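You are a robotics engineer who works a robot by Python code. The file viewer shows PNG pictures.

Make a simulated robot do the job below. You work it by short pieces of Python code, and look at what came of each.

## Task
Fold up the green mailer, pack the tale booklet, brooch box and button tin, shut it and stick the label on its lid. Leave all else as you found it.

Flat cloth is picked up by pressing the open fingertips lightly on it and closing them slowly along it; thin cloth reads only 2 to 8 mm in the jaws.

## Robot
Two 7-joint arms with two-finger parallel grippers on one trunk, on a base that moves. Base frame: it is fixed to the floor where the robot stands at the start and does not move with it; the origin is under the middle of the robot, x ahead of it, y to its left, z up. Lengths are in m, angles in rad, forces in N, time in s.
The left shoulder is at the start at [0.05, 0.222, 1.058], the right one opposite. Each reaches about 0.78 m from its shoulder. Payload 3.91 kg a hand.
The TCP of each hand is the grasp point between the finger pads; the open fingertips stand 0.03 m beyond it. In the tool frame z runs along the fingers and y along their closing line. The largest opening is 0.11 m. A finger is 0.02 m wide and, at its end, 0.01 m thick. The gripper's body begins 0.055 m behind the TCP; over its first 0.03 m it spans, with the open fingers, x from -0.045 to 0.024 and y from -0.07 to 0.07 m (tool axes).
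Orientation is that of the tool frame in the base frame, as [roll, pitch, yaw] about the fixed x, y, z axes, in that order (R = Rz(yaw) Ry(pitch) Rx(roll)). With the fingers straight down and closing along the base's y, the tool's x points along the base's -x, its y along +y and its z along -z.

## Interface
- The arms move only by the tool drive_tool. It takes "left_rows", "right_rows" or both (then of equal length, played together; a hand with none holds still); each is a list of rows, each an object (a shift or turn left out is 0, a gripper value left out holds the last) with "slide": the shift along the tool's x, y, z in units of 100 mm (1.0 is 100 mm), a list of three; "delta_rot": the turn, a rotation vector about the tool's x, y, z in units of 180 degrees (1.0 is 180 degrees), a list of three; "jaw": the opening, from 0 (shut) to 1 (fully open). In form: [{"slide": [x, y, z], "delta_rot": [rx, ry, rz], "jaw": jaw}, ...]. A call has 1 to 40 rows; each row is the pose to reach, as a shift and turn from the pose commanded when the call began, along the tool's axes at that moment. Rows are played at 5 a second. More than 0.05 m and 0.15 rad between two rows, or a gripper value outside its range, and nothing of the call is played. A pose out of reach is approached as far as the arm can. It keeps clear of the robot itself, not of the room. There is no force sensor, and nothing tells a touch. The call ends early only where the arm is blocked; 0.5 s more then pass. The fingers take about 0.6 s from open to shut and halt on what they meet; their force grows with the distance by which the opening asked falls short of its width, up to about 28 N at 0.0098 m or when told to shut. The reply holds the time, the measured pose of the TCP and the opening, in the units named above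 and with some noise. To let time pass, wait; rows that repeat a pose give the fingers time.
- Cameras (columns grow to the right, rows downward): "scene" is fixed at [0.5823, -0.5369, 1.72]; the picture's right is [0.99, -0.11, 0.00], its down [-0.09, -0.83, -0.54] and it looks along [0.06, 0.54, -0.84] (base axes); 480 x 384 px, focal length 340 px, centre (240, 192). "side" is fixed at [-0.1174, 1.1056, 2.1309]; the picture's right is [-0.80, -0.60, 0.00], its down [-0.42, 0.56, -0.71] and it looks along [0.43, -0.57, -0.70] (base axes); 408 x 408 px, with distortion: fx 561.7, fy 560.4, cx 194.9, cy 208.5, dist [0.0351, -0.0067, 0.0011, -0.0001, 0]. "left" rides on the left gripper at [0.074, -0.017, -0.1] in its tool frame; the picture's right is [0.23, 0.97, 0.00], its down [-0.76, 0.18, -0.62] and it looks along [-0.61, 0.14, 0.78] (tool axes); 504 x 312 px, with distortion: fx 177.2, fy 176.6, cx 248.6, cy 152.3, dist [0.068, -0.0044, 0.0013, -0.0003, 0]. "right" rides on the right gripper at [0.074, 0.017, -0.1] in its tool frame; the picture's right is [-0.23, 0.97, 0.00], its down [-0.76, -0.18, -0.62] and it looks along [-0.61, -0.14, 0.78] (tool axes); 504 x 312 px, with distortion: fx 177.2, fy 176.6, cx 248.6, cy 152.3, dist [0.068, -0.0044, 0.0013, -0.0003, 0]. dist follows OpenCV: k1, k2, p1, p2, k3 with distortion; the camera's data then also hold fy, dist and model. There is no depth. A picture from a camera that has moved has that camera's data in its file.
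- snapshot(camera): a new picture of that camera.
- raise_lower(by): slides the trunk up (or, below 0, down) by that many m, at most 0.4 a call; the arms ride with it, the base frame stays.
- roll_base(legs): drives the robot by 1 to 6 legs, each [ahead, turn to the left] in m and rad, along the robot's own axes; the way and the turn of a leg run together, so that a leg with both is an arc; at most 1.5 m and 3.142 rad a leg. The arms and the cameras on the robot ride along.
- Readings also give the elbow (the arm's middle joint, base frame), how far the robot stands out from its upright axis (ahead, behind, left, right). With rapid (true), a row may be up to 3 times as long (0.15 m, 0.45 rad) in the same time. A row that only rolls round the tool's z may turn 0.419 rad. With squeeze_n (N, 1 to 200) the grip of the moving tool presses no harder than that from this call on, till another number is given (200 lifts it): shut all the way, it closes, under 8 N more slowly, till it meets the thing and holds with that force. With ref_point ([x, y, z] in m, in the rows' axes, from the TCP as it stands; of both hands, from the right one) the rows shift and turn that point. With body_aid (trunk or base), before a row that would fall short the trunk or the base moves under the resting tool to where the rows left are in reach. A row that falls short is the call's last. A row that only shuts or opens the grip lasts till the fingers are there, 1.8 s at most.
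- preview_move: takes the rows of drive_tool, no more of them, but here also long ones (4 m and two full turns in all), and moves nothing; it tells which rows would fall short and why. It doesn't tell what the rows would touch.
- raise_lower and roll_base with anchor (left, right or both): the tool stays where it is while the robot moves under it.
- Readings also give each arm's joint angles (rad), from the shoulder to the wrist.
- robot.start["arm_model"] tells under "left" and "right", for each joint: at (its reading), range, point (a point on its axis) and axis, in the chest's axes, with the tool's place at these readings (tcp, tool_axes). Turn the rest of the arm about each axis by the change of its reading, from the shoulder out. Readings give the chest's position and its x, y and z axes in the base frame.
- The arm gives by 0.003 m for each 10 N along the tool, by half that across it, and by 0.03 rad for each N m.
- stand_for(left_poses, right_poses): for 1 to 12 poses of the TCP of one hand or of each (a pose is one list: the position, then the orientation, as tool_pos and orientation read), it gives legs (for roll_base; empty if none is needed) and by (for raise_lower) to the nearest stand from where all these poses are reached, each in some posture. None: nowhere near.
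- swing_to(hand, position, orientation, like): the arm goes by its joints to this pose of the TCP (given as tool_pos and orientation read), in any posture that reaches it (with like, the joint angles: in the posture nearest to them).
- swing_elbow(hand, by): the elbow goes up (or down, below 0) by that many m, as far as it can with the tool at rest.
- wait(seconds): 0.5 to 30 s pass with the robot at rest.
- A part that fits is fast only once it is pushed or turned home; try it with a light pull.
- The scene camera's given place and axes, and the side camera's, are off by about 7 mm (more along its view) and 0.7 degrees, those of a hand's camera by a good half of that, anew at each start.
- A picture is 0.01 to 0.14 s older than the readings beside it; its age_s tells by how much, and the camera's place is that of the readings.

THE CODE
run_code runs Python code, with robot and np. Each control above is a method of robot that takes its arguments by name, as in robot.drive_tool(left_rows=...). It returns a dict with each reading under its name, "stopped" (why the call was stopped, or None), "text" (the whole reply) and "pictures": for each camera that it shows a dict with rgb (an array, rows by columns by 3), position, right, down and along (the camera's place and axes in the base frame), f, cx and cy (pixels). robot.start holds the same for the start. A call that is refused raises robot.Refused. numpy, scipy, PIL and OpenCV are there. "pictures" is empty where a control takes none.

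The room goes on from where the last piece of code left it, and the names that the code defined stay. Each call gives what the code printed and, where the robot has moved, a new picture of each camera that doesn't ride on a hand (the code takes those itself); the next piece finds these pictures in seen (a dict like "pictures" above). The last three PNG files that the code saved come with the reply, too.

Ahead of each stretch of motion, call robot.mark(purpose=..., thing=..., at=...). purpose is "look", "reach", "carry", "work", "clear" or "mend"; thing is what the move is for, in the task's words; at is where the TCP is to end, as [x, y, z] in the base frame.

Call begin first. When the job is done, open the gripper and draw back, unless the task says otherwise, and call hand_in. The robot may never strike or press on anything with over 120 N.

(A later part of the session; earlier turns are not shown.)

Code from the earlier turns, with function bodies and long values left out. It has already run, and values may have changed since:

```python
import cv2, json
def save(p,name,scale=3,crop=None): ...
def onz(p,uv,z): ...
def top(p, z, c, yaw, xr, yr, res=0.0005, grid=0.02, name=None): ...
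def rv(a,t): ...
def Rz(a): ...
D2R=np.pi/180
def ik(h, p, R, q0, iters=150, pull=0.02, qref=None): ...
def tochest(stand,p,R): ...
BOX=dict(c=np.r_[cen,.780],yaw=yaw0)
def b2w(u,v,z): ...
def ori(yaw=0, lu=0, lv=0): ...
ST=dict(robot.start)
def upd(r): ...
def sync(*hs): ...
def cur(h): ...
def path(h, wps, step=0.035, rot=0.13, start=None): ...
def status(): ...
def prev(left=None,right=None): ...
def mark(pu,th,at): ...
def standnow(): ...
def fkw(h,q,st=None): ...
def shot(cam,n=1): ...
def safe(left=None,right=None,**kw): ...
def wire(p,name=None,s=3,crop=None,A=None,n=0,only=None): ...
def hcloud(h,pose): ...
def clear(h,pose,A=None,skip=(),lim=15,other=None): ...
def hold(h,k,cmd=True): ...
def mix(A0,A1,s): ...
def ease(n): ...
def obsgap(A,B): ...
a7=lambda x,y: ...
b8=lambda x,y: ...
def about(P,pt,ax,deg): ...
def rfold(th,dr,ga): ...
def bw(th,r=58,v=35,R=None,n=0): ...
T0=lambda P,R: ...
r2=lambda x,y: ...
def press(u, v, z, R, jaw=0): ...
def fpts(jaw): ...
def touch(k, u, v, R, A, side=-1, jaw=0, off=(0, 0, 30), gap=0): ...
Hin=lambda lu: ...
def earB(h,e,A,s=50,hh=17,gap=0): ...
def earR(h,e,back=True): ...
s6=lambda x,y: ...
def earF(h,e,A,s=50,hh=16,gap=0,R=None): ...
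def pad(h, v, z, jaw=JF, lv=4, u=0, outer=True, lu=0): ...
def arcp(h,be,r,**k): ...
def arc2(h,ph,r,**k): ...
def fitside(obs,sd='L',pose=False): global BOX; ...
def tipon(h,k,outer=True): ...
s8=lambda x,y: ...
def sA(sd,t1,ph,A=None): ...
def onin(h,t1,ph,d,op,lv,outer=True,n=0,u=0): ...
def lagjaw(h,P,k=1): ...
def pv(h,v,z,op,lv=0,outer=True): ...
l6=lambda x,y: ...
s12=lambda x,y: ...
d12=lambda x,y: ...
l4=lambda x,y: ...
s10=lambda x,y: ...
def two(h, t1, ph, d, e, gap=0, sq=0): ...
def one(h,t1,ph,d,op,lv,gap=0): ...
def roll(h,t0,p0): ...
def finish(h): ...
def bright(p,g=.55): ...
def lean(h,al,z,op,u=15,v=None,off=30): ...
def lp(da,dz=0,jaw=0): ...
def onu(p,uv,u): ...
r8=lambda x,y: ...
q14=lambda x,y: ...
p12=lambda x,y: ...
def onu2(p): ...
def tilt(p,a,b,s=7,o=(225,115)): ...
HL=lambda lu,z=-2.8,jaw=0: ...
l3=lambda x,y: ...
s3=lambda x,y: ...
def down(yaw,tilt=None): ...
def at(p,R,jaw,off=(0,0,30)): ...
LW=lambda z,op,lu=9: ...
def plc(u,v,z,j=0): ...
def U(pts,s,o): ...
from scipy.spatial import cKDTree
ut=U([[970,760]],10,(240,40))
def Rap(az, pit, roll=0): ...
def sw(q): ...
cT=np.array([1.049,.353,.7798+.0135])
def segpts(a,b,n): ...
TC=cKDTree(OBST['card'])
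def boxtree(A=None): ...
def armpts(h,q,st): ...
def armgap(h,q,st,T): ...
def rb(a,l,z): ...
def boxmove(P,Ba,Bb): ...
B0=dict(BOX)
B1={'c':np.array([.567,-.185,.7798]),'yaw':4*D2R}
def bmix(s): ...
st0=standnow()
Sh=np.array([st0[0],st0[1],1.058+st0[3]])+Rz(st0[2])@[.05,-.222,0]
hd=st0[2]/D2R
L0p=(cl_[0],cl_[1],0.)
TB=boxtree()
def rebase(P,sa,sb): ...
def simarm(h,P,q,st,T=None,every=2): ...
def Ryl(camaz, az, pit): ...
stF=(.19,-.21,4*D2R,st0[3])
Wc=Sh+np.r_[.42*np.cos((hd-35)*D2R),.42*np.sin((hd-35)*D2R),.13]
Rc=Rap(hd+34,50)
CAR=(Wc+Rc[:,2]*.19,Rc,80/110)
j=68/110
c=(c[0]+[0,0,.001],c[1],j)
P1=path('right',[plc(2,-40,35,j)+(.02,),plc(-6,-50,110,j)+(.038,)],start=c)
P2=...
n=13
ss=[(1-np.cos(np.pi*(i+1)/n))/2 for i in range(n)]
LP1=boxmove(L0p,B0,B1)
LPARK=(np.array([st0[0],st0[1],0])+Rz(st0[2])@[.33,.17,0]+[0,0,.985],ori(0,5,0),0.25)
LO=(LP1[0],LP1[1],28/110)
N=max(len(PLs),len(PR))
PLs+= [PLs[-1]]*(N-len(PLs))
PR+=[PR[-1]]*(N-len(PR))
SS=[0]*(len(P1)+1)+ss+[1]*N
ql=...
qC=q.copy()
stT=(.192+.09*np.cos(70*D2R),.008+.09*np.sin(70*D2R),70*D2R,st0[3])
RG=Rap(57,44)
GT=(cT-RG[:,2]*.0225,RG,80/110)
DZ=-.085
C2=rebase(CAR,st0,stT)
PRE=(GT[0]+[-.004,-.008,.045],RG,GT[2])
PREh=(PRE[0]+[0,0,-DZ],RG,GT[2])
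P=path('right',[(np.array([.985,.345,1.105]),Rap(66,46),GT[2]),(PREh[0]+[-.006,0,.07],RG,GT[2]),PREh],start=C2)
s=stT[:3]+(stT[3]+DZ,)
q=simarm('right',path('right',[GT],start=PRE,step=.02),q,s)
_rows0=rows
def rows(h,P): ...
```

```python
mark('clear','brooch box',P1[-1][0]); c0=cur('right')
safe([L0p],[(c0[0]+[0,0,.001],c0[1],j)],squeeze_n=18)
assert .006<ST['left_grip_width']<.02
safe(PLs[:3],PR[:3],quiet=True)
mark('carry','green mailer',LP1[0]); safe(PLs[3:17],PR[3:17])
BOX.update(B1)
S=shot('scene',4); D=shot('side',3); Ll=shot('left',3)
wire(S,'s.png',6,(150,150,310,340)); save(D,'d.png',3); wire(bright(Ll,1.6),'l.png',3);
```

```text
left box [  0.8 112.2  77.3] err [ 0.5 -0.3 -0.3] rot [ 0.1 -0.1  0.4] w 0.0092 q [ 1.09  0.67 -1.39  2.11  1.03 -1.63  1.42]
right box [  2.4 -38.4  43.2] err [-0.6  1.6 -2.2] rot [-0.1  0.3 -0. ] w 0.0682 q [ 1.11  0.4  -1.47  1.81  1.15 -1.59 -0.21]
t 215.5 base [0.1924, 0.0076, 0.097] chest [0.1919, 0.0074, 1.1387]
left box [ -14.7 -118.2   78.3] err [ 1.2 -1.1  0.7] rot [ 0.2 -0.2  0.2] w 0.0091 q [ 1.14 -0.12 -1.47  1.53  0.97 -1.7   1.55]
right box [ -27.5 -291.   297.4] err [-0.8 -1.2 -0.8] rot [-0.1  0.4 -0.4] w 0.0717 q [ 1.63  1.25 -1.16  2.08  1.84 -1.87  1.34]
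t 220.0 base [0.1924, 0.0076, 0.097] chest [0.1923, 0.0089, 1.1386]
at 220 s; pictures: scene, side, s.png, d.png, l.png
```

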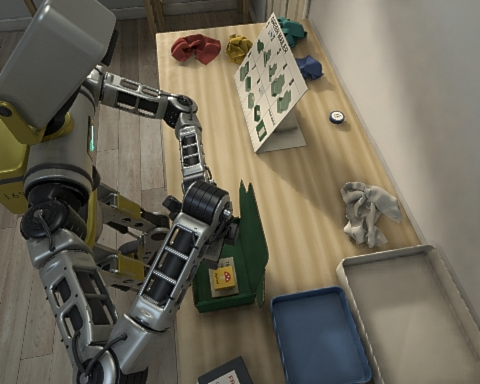

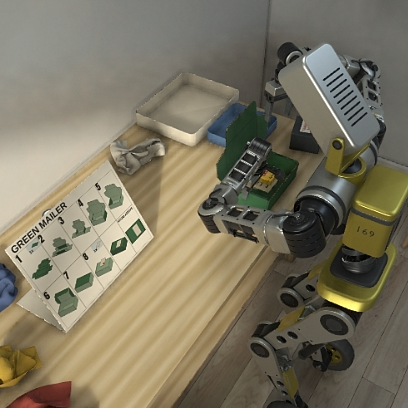

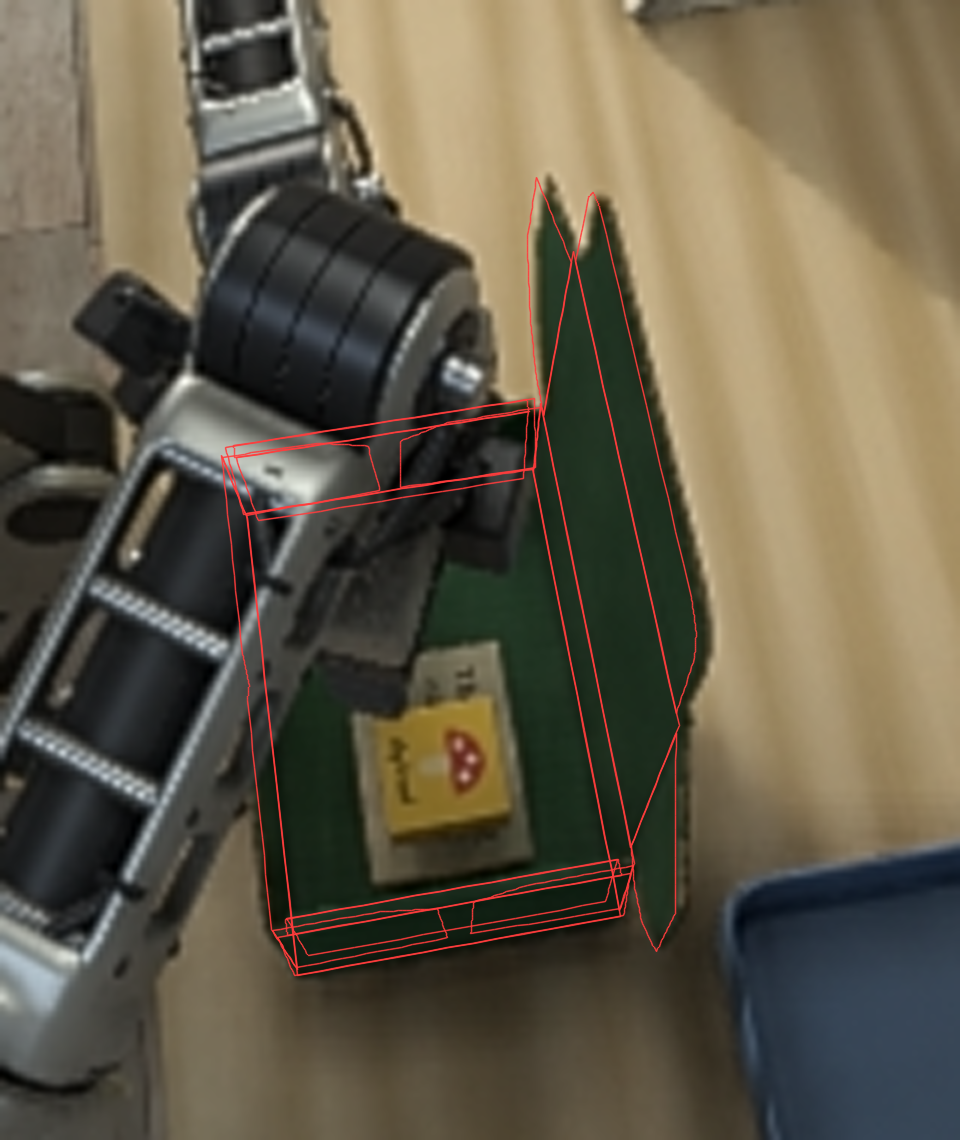

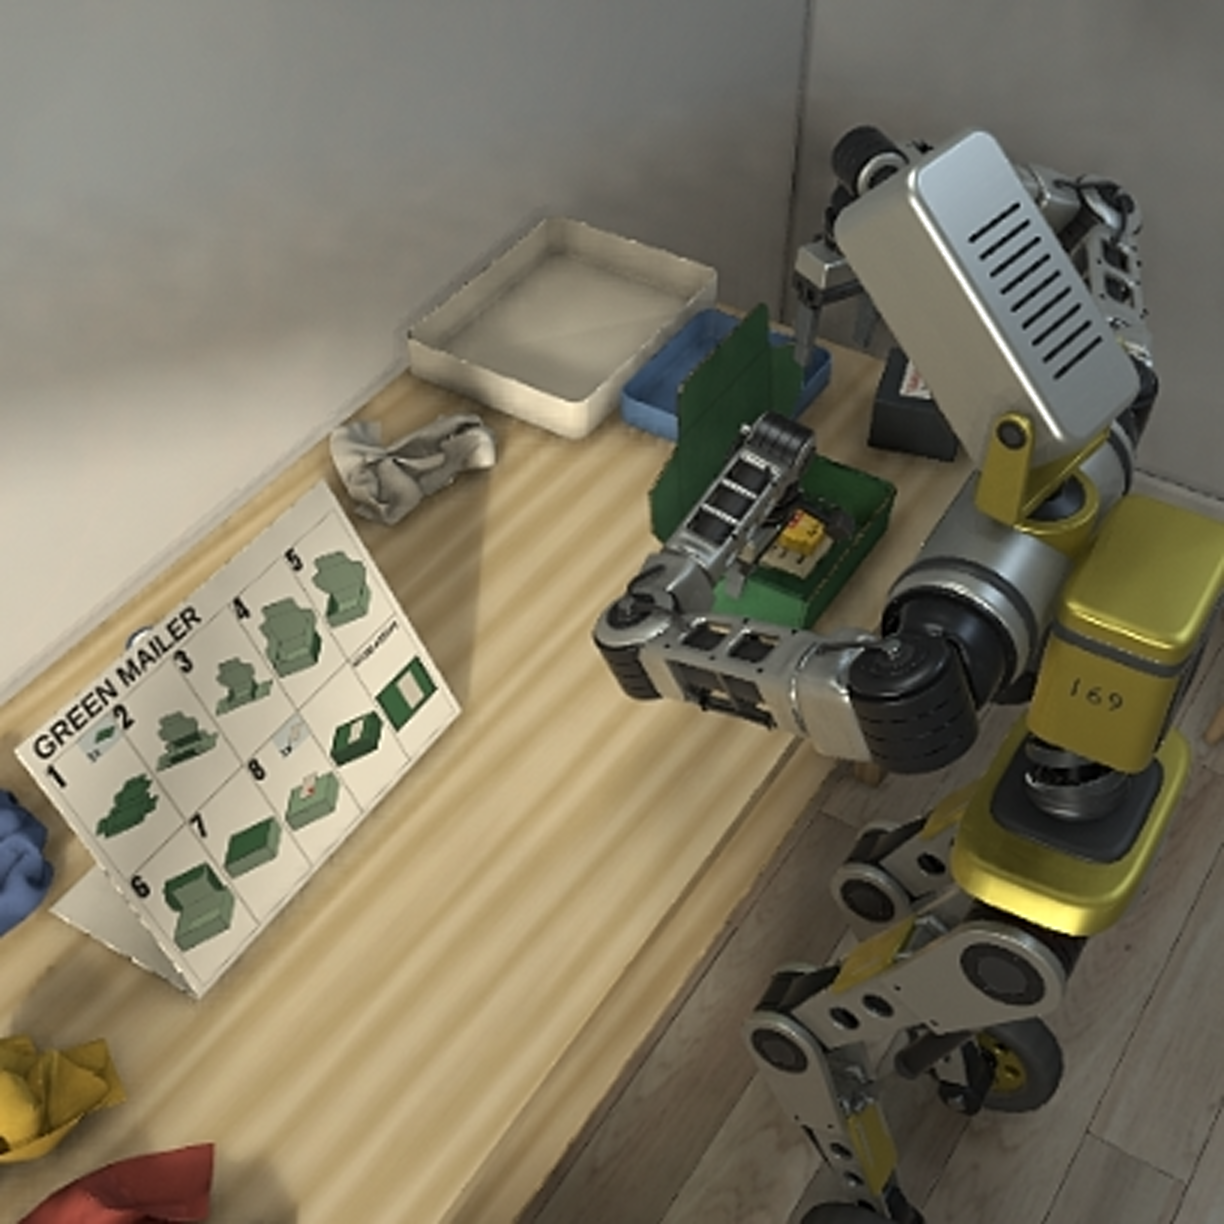

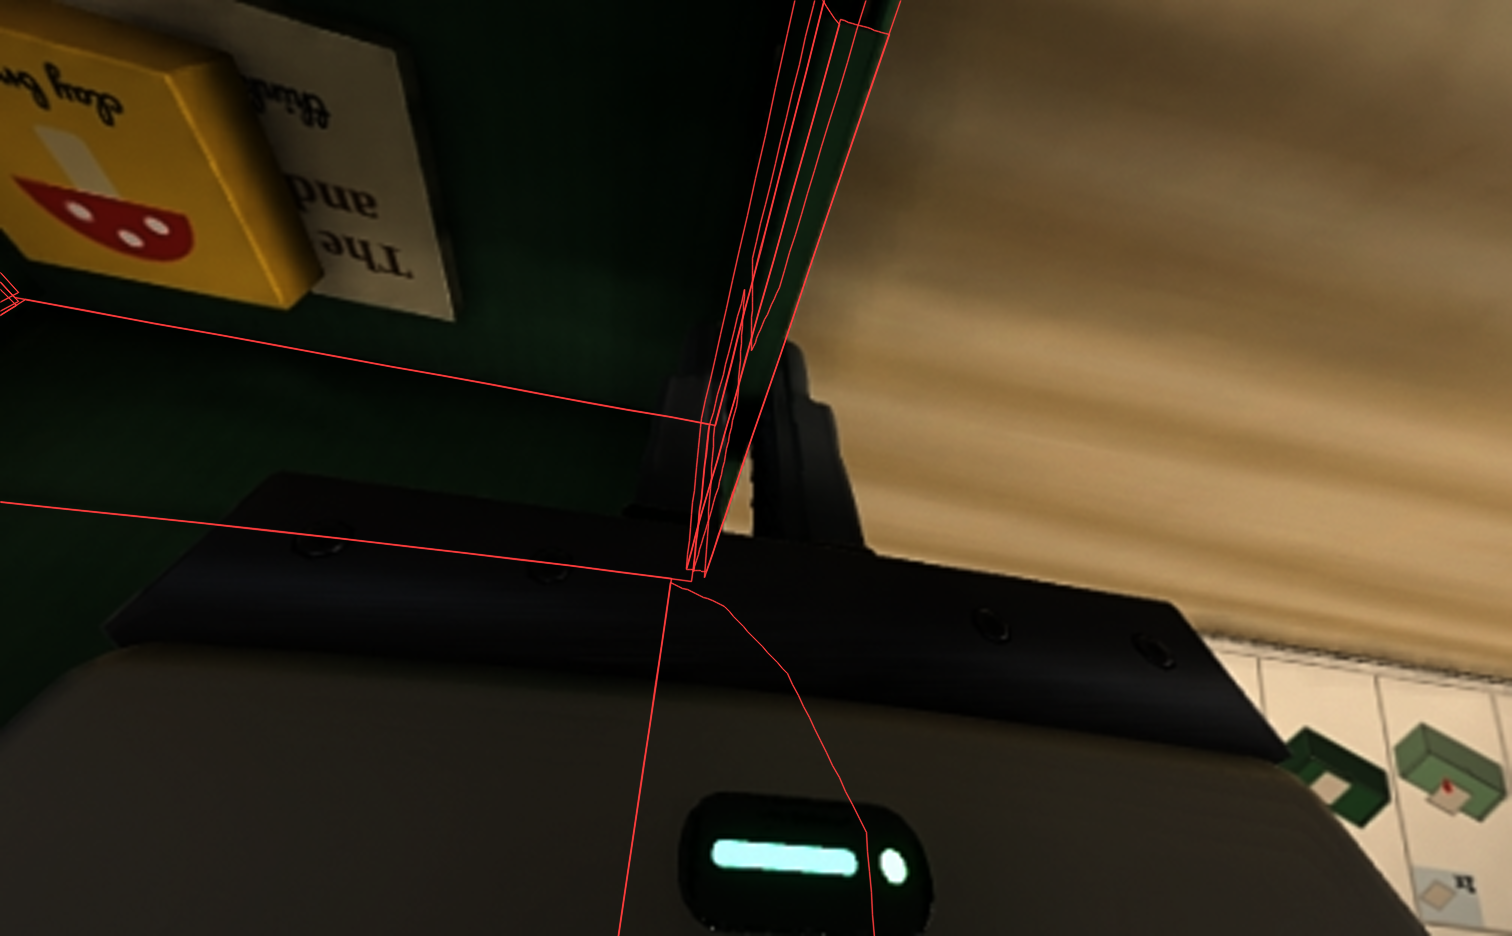

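```python
mark('clear','green mailer',LPARK[0]); safe(PLs[18:],PR[17:])
print(ST['right_elbow'],ST['left_elbow'],ST['stands out'])
qC=np.array(ST['right_joint angles']); st0=standnow(); TB=boxtree()
for th in(10,20,30,40,50,60,70):
    s=(.192,.008,th*D2R,st0[3]); x=rebase(CAR,st0,s); print(th,round(armgap('right',qC,s,TB)),round(armgap('right',qC,s,TC)),round(TC.query(hcloud('right',x))[0].min()*1000))
S=shot('scene',4); Rr=shot('right',4); save(S,'s.png',3); save(Rr,'r.png',3)
```

```text
left box [-35.9 397.3 204.5] err [ 0.2 -0.  -0.7] rot [-0.   0.1  0.5] w 0.0279 q [ 1.47  0.91 -1.31  2.32  1.56 -1.73  1.38]
right box [ 144.7 -163.3  341.5] err [-0.4 -0.9 -2.1] rot [-0.   0.4 -0.1] w 0.0798 q [ 1.56  1.34 -1.13  1.58  1.8  -1.35  2.82]
t 223.4 base [0.1924, 0.0076, 0.097] chest [0.1922, 0.0098, 1.1393]
[0.3759, -0.4841, 1.1471] [0.3952, 0.4771, 1.1224] [0.544, 0.293, 0.51, 0.564]
10 191 641 500
20 146 546 398
30 90 451 296
40 50 359 201
50 34 277 104
60 37 218 62
70 53 198 93
at 223 s; pictures: scene, side, s.png, r.png
```

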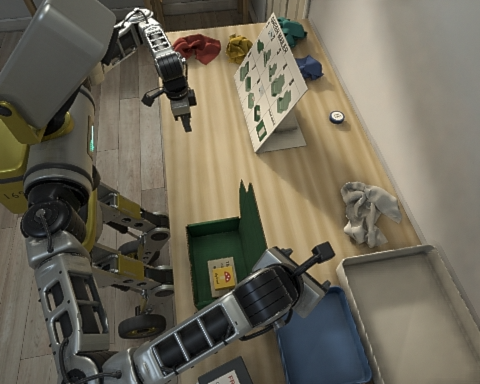

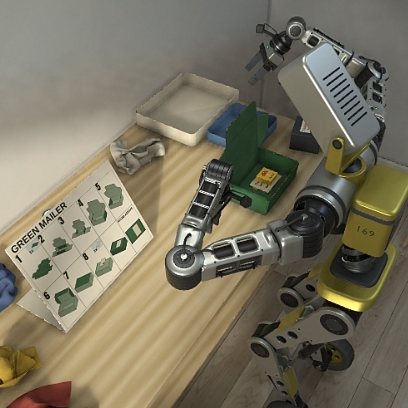

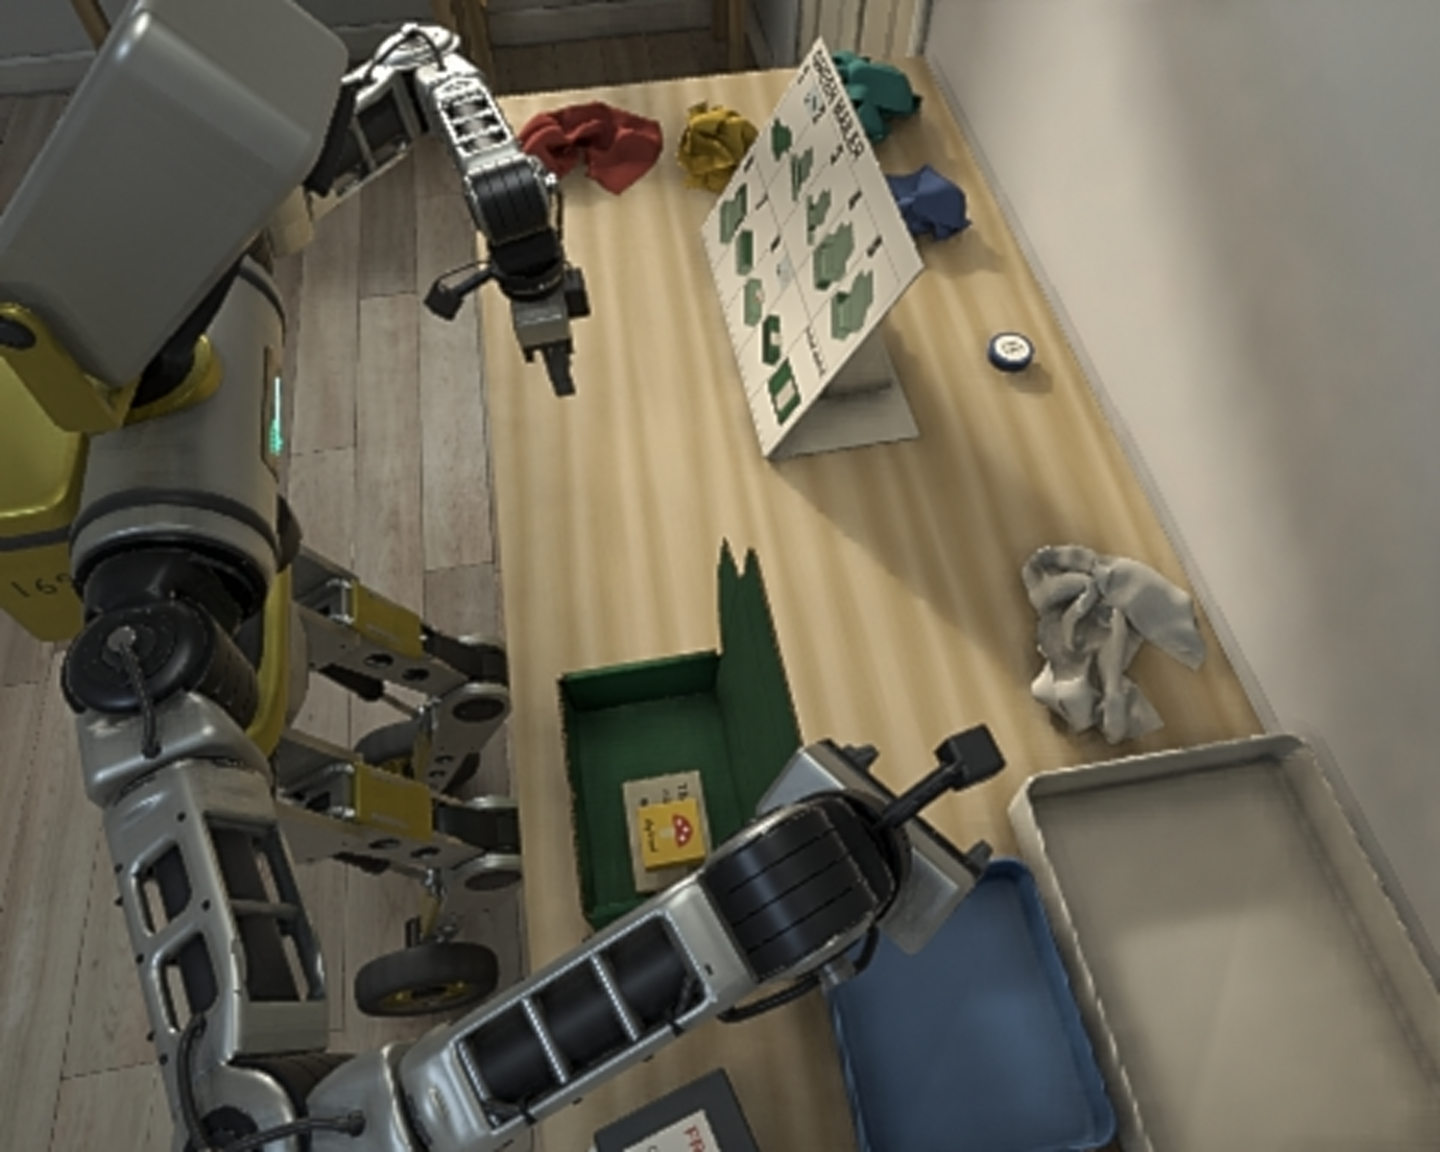

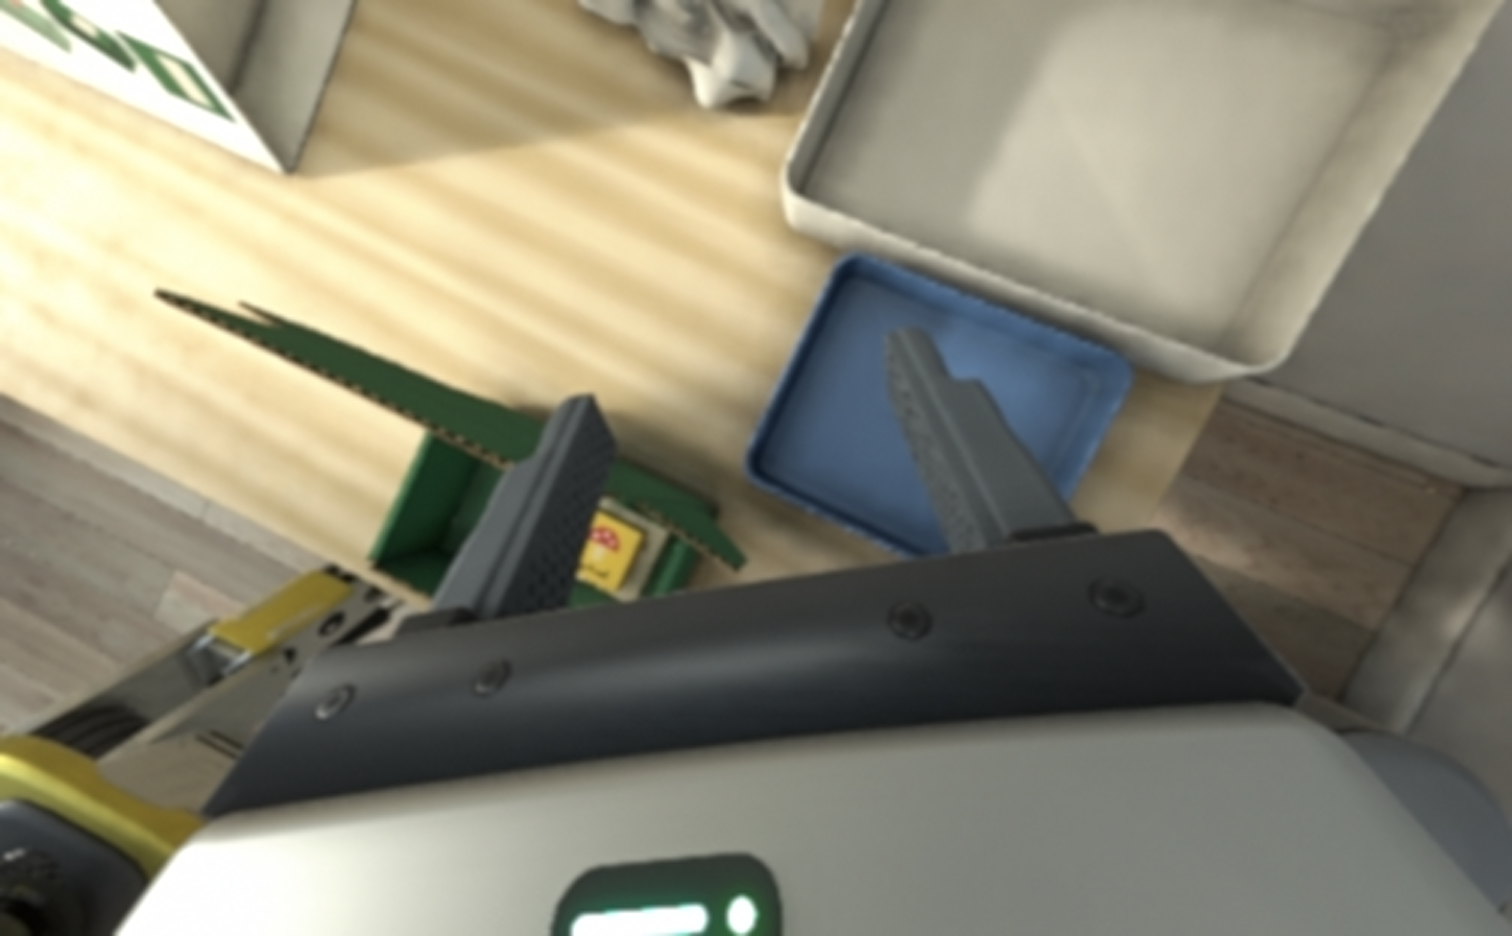

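```python
mark('reach','button tin',GT[0])
r=robot.roll_base(legs=[[0,float(70*D2R-.097)],[.088,0]]); upd(r); sync(); print(r['text'][:300]); status()
print(ST['right_elbow'],ST['right_tool_pos'])
S=shot('scene',4); Rr=shot('right',4); D=shot('side',3); save(S,'s.png',3); save(Rr,'r.png',3); save(D,'d.png',3)
```

```text
clock: 227.6
left_tool_pos: [0.1708, 0.4566, 0.986]
left_orientation: [-3.141, 0.086, -1.929]
left_grip_width: 0.0279
left_joint angles: [1.464, 0.908, -1.307, 2.321, 1.56, -1.73, 1.375]
left_elbow: [-0.1176, 0.4725, 1.1249]
right_tool_pos: [0.7582, 0.4241, 1.123]
right_orientation: [-3.141, -0.693,
left box [-350.5  667.7  206.2] err [0. 0. 0.] rot [0. 0. 0.] w 0.0279 q [ 1.46  0.91 -1.31  2.32  1.56 -1.73  1.38]
right box [233.2 594.3 343.2] err [0. 0. 0.] rot [0. 0. 0.] w 0.0798 q [ 1.56  1.34 -1.13  1.58  1.8  -1.35  2.82]
t 227.6 base [0.2204, 0.0923, 1.232] chest [0.221, 0.0916, 1.1385]
[0.7418, 0.047, 1.1488] [0.7582, 0.4241, 1.123]
at 228 s; pictures: scene, side, s.png, r.png, d.png
```

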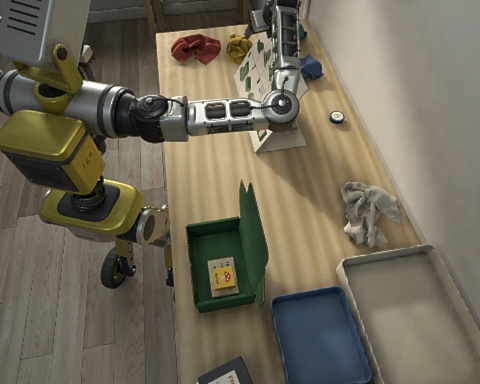

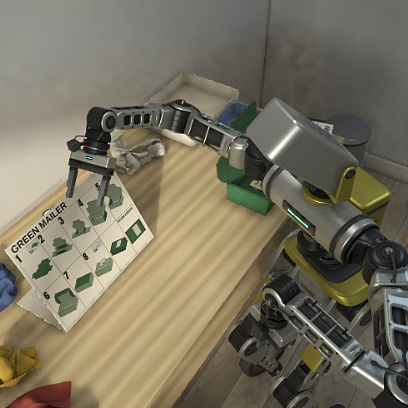

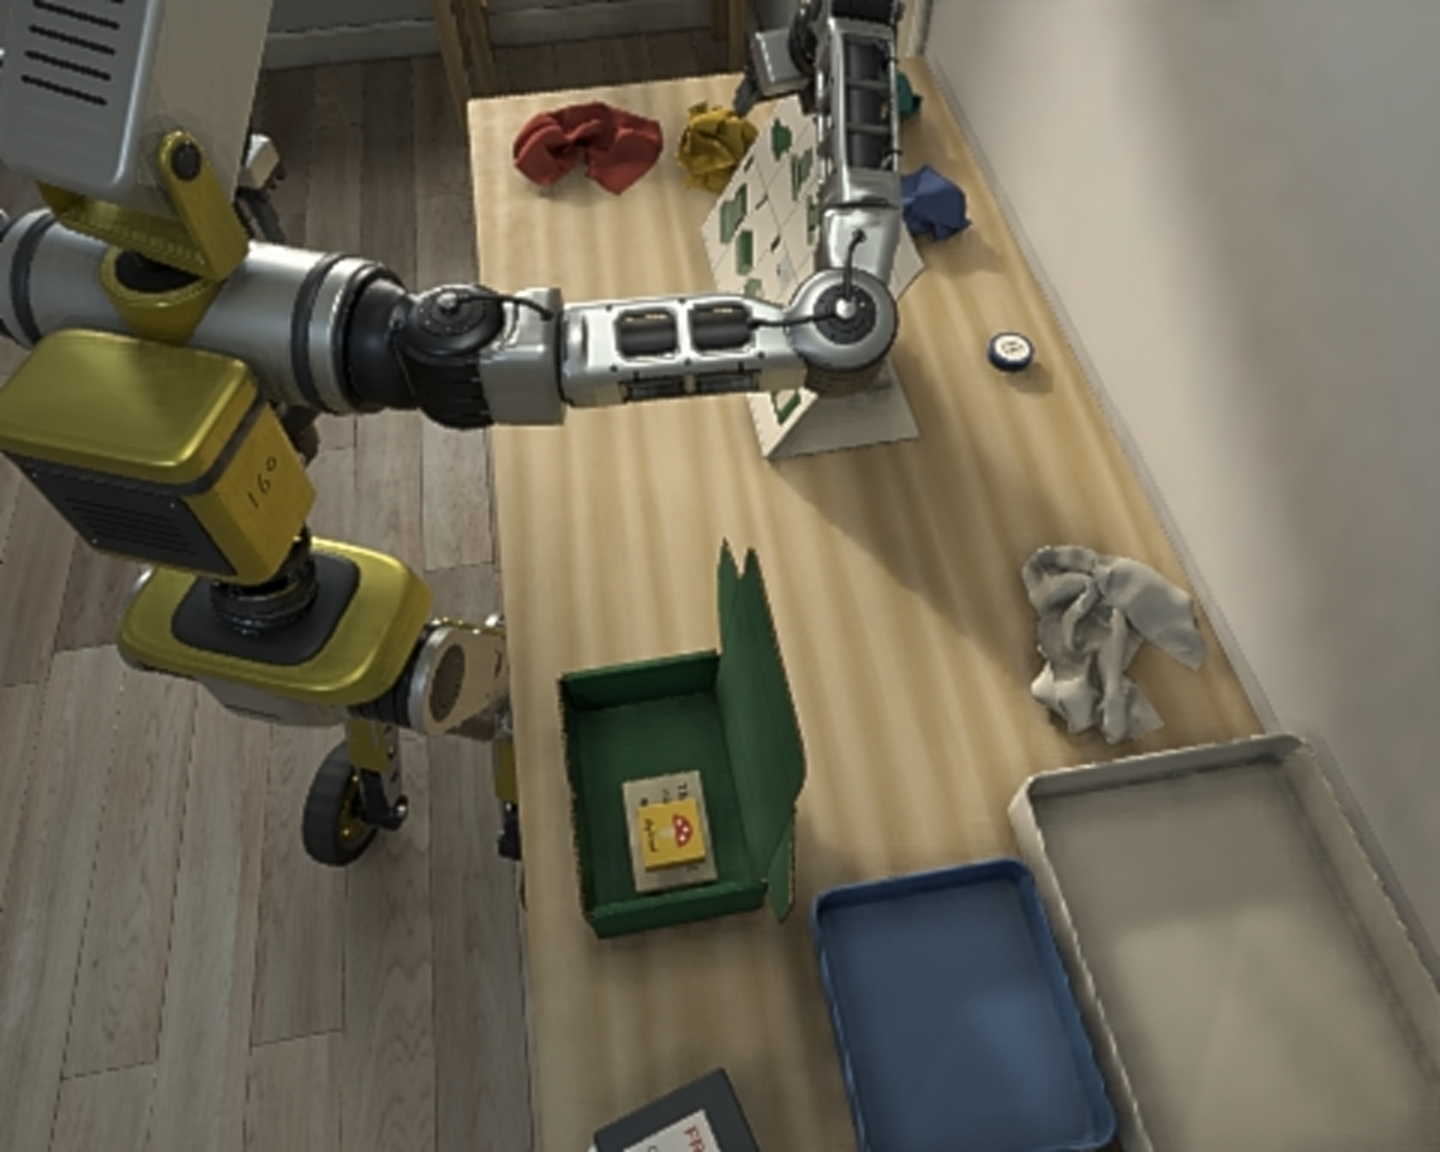

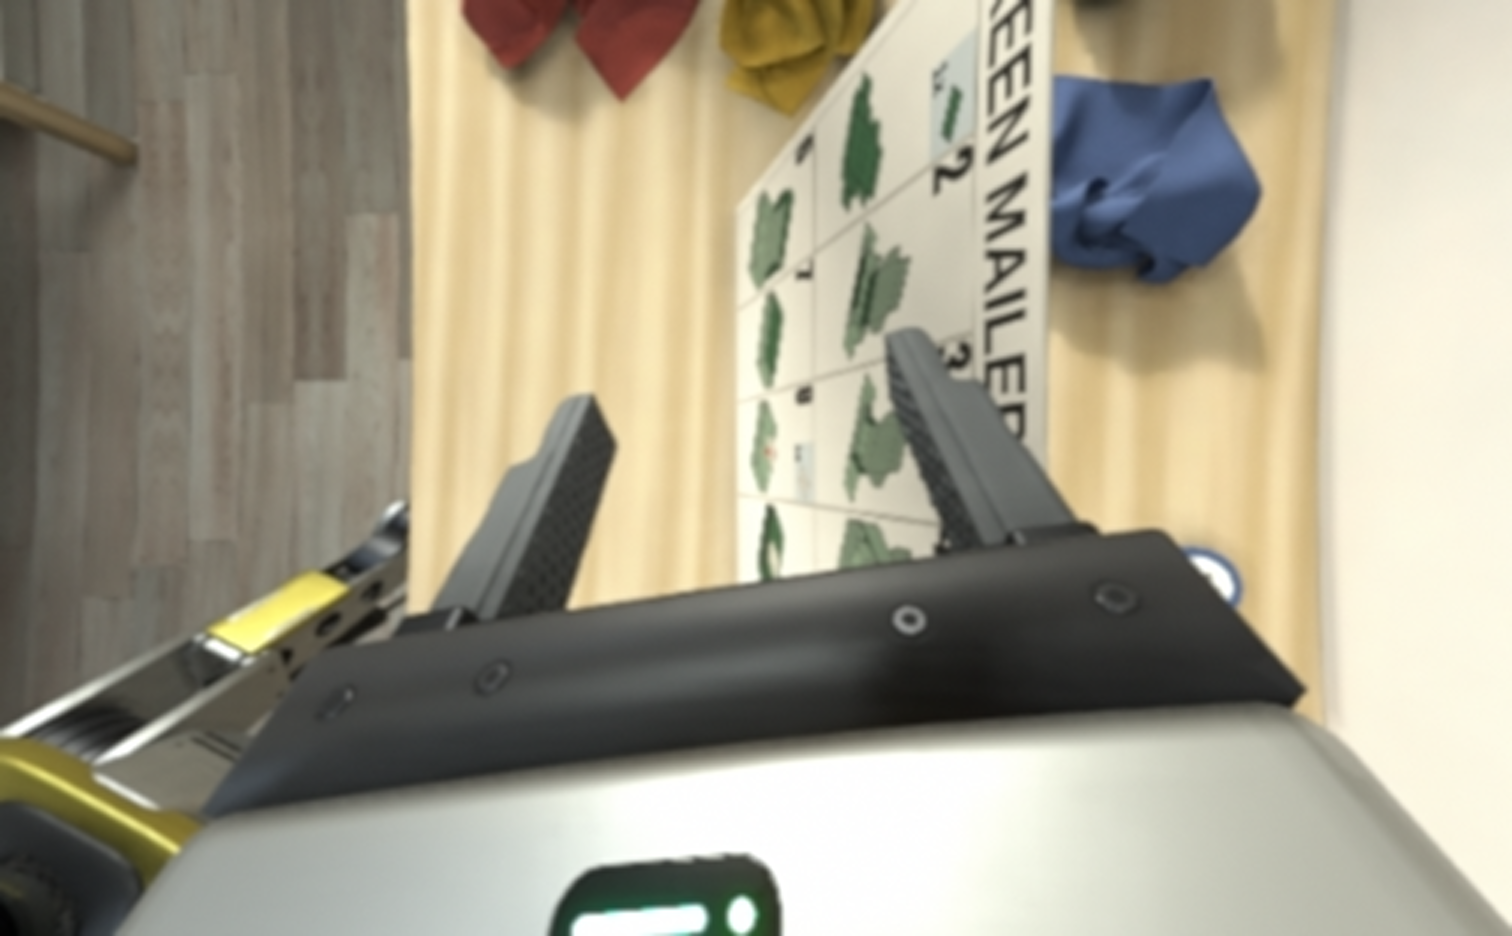

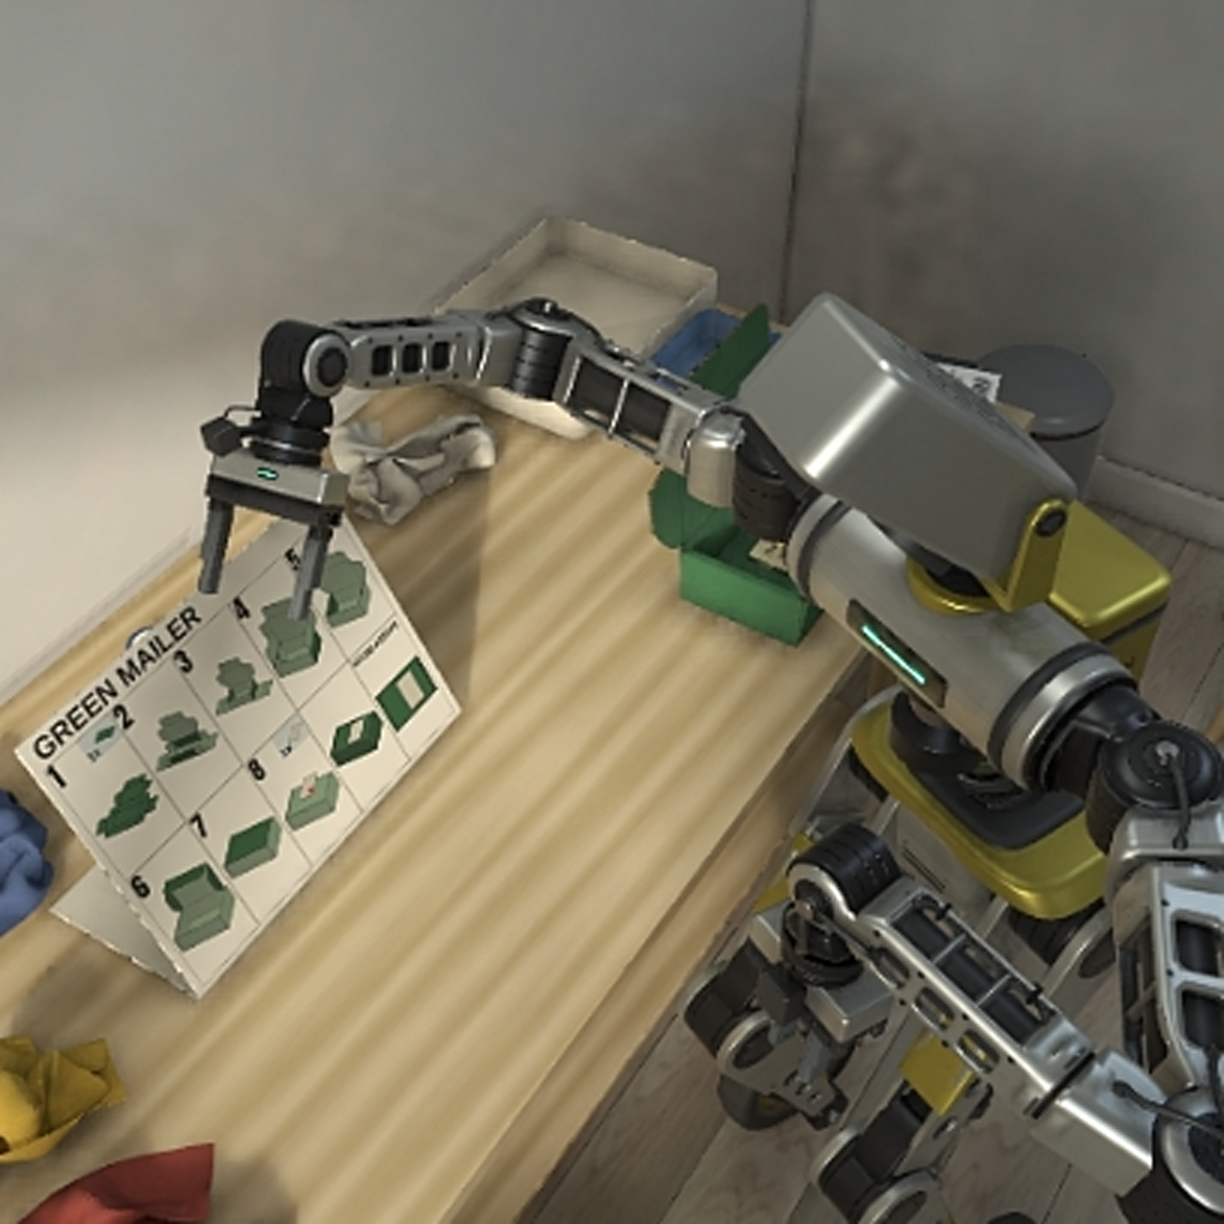

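```python
stT=standnow(); print(stT); RG=Rap(58,44); GT=(cT-RG[:,2]*.0225,RG,80/110); DZ=-.08
PRE=(GT[0]+[-.002,-.010,.05],RG,GT[2]); PREh=(PRE[0]+[0,0,-DZ],RG,GT[2])
P=path('right',[(np.array([.90,.375,1.125]),Rap(82,48),GT[2]),(np.array([.99,.34,1.10]),Rap(68,46),GT[2]),(PREh[0]+[-.006,0,.085],Rap(61,44),GT[2],.03)],step=.04)
P2=path('right',[PREh+(.028,)],start=P[-1])
q=simarm('right',P+P2,np.array(ST['right_joint angles']),stT)
prev(None,P+P2)
mark('reach','button tin',GT[0]); safe(None,P); print(ST['right_elbow'])
q=simarm('right',P2,np.array(ST['right_joint angles']),standnow(),every=1)
s=stT[:3]+(stT[3]+DZ,); q=simarm('right',path('right',[GT],start=PRE,step=.02),q,s)
Rr=shot('right',4); save(Rr,'r.png',3)
```

```text
(0.221, 0.0916, np.float64(1.232474451184455), 0.08050000000000002)
0 [0.793 0.412 1.123] [ 1.59  1.39 -1.16  1.54  1.79 -1.34  2.82] 0.0 elb [0.74 0.04 1.15] d 0.448 arm box/card 108 154 hand card 53 xmax 0.874 zmin 1.094
2 [0.862 0.388 1.124] [ 1.63  1.43 -1.19  1.4   1.73 -1.31  2.82] 0.0 elb [0.74 0.03 1.15] d 0.473 arm box/card 101 156 hand card 61 xmax 0.929 zmin 1.095
4 [0.93  0.363 1.117] [ 1.63  1.44 -1.22  1.24  1.68 -1.26  2.81] 0.0 elb [0.74 0.02 1.15] d 0.500 arm box/card 99 151 hand card 53 xmax 0.992 zmin 1.088
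6 [0.993 0.339 1.095] [ 1.6   1.43 -1.24  1.06  1.65 -1.16  2.78] 0.0 elb [0.74 0.03 1.15] d 0.526 arm box/card 100 141 hand card 89 xmax 1.049 zmin 1.067
8 [1.019 0.333 1.048] [ 1.48  1.43 -1.28  1.    1.72 -0.98  2.76] 0.0 elb [0.74 0.02 1.14] d 0.533 arm box/card 96 112 hand card 75 xmax 1.077 zmin 1.020
10 [1.034 0.329 1.003] [ 1.37  1.42 -1.33  0.95  1.81 -0.83  2.74] 0.0 elb [0.74 0.03 1.13] d 0.539 arm box/card 94 84 hand card 65 xmax 1.091 zmin 0.975
12 [1.037 0.329 0.96 ] [ 1.27  1.41 -1.37  0.93  1.89 -0.7   2.71] 0.0 elb [0.74 0.03 1.12] d 0.541 arm box/card 94 60 hand card 56 xmax 1.094 zmin 0.932
13 [1.038 0.329 0.939] [ 1.23  1.39 -1.39  0.91  1.94 -0.65  2.69] 0.0 elb [0.74 0.04 1.12] d 0.544 arm box/card 95 50 hand card 53 xmax 1.096 zmin 0.911
every row is in reach
left box [-350.6  667.9  206.4] err [-0.1  0.2  0.2] rot [0. 0. 0.] w 0.0279 q [ 1.46  0.91 -1.31  2.32  1.56 -1.73  1.38]
right box [500.2 481.4 243.3] err [ 0.   0.8 -0.8] rot [ 0.2 -0.  -0.1] w 0.0798 q [ 1.27  1.41 -1.11  0.95  1.73 -0.92  2.74]
t 230.6 base [0.2205, 0.0928, 1.232] chest [0.221, 0.0917, 1.1385]
[0.7429, 0.0297, 1.1254]
0 [1.034 0.329 1.003] [ 1.23  1.42 -1.14  0.95  1.76 -0.85  2.74] 0.0 elb [0.74 0.03 1.12] d 0.539 arm box/card 92 83 hand card 65 xmax 1.091 zmin 0.975
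1 [1.035 0.329 0.981] [ 1.18  1.41 -1.17  0.95  1.8  -0.79  2.74] 0.0 elb [0.74 0.03 1.12] d 0.540 arm box/card 92 71 hand card 63 xmax 1.093 zmin 0.953
2 [1.037 0.329 0.96 ] [ 1.14  1.4  -1.2   0.93  1.84 -0.73  2.72] 0.0 elb [0.74 0.03 1.12] d 0.541 arm box/card 92 59 hand card 56 xmax 1.094 zmin 0.932
3 [1.038 0.329 0.939] [ 1.11  1.38 -1.23  0.91  1.89 -0.67  2.71] 0.0 elb [0.74 0.03 1.11] d 0.544 arm box/card 92 50 hand card 53 xmax 1.096 zmin 0.911
0 [1.039 0.333 0.842] [ 1.09  1.35 -1.25  0.87  1.93 -0.64  2.67] 0.0 elb [0.74 0.04 1.03] d 0.548 arm box/card 44 54 hand card 59 xmax 1.097 zmin 0.814
2 [1.04  0.339 0.809] [ 1.02  1.28 -1.24  0.78  2.01 -0.59  2.58] 0.0 elb [0.74 0.06 1.01] d 0.557 arm box/card 45 54 hand card 63 xmax 1.098 zmin 0.781
at 231 s; pictures: scene, side, r.png
```

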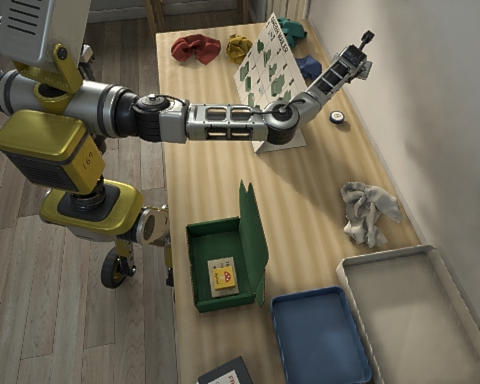

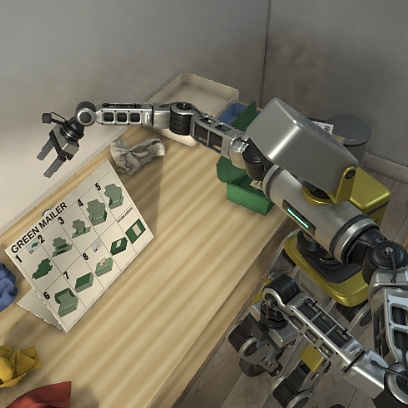

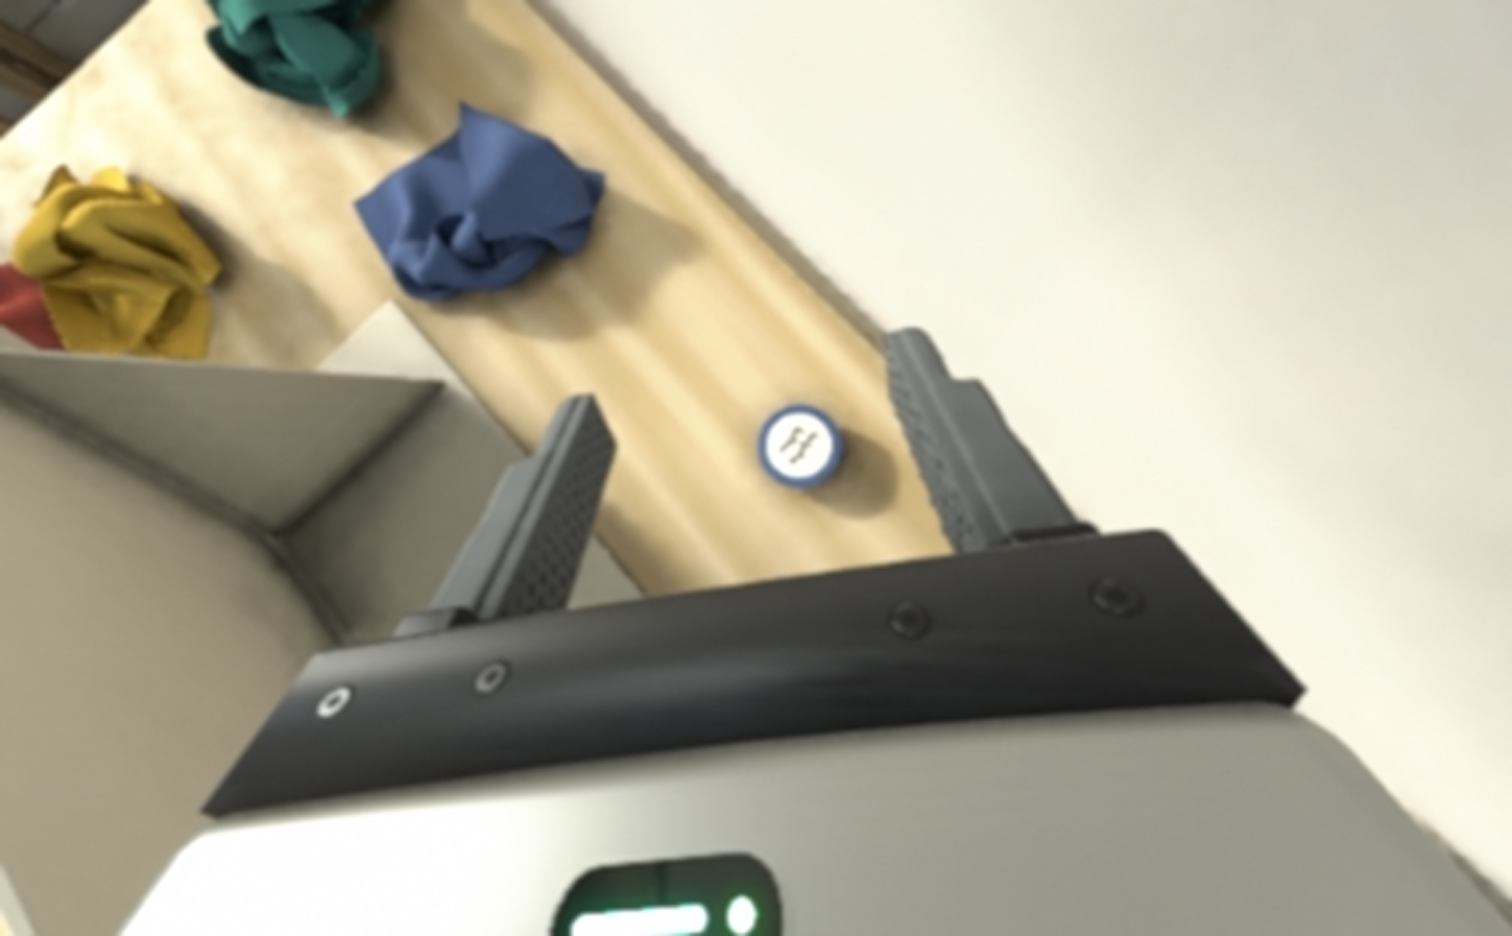

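```python
def circle_top(p,z,c0,r0=.028,name=None):
    # centre of the tin's white lid disc and outer radius from a picture
    im=top(p,z,c0[:2],0,(-.05,.05),(-.05,.05),res=.00025,grid=None,name=name).astype(float)
    wht=(im.min(2)>.8*np.percentile(im.min(2),90))&((im[...,0]-im[...,2])<25); blue=(im[...,2]-im[...,0])>8
    out=[]
    for m_ in(wht,blue|wht):
        n,lab,stt,cen=cv2.connectedComponentsWithStats(cv2.morphologyEx(m_.astype('u1'),cv2.MORPH_CLOSE,np.ones((15,15),'u1')))
        k=1+np.argmax(stt[1:,4]); cs,_=cv2.findContours((lab==k).astype('u1'),cv2.RETR_EXTERNAL,cv2.CHAIN_APPROX_NONE)
        (a,b),(w,h),_=cv2.fitEllipse(max(cs,key=len)); out.append((round(c0[0]+.05-b*.00025,4),round(c0[1]+.05-a*.00025,4),round(w*.25,1),round(h*.25,1)))
    return out
Rt1=Rr
for z in(.798,.802,.806): print(z,circle_top(Rr,z,cT,name='t.png'),onz(S,ut,z).round(4))
q0=np.array(ST['right_joint angles'])
for az,pit,dz in((58,44,-.08),(58,48,-.08),(60,50,-.09),(62,52,-.10),(56,52,-.10),(62,55,-.11)):
    R=Rap(az,pit); G=(cT-R[:,2]*.0225,R,.73); s=stT[:3]+(stT[3]+dz,); out=[]
    for q3 in(-1.3,-.8):
        q,e=ik('right',*tochest(s,*G[:2]),[1.05+(q3+1.3)*-.6,1.25,q3,.7,1.9,-.6,2.6],pull=0); J=fkw('right',q,s)[2]
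        out.append((q.round(2).tolist(),J[3].round(2).tolist(),round(armgap('right',q,s,TB)),round(armgap('right',q,s,TC))))
    print(az,pit,dz,'d %.3f'%np.linalg.norm(J[5]-J[1]),out)
```

```text
0.798 [(np.float64(1.055), np.float64(0.3578), 42.8, 43.1), (np.float64(1.0551), np.float64(0.3567), 53.6, 55.4)] [[1.0503 0.3557 0.798 ]]
0.802 [(np.float64(1.0548), np.float64(0.3572), 42.5, 42.7), (np.float64(1.055), np.float64(0.3562), 53.0, 54.8)] [[1.0483 0.3518 0.802 ]]
0.806 [(np.float64(1.0547), np.float64(0.3566), 42.1, 42.2), (np.float64(1.0548), np.float64(0.3556), 52.4, 54.1)] [[1.0463 0.3479 0.806 ]]
58 44 -0.08 d 0.557 [([1.0, 1.28, -1.2, 0.78, 2.0, -0.59, 2.58], [0.74, 0.06, 1.01], 44, 54), ([0.85, 1.26, -0.94, 0.78, 1.85, -0.64, 2.61], [0.74, 0.06, 1.0], 38, 56)]
58 48 -0.08 d 0.563 [([1.07, 1.24, -1.23, 0.71, 1.92, -0.69, 2.61], [0.74, 0.07, 1.01], 52, 46), ([0.91, 1.21, -0.91, 0.71, 1.74, -0.75, 2.64], [0.74, 0.07, 1.0], 46, 48)]
60 50 -0.09 d 0.567 [([1.09, 1.21, -1.15, 0.65, 1.86, -0.8, 2.57], [0.74, 0.08, 1.0], 51, 46), ([0.96, 1.18, -0.85, 0.65, 1.67, -0.86, 2.59], [0.74, 0.08, 0.99], 47, 46)]
62 52 -0.1 d 0.573 [([1.2, 1.19, -1.24, 0.58, 1.89, -0.88, 2.51], [0.74, 0.09, 1.0], 55, 42), ([1.02, 1.15, -0.81, 0.58, 1.6, -0.96, 2.53], [0.74, 0.09, 0.98], 52, 43)]
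56 52 -0.1 d 0.564 [([1.22, 1.23, -1.33, 0.7, 1.81, -0.8, 2.74], [0.74, 0.08, 1.0], 50, 39), ([0.99, 1.19, -0.86, 0.7, 1.55, -0.89, 2.75], [0.74, 0.08, 0.98], 44, 41)]
62 55 -0.11 d 0.577 [([1.28, 1.15, -1.26, 0.51, 1.82, -0.96, 2.51], [0.74, 0.11, 0.99], 61, 34), ([1.12, 1.11, -0.81, 0.51, 1.51, -1.04, 2.52], [0.74, 0.11, 0.98], 59, 34)]
at 231 s; pictures: t.png
```

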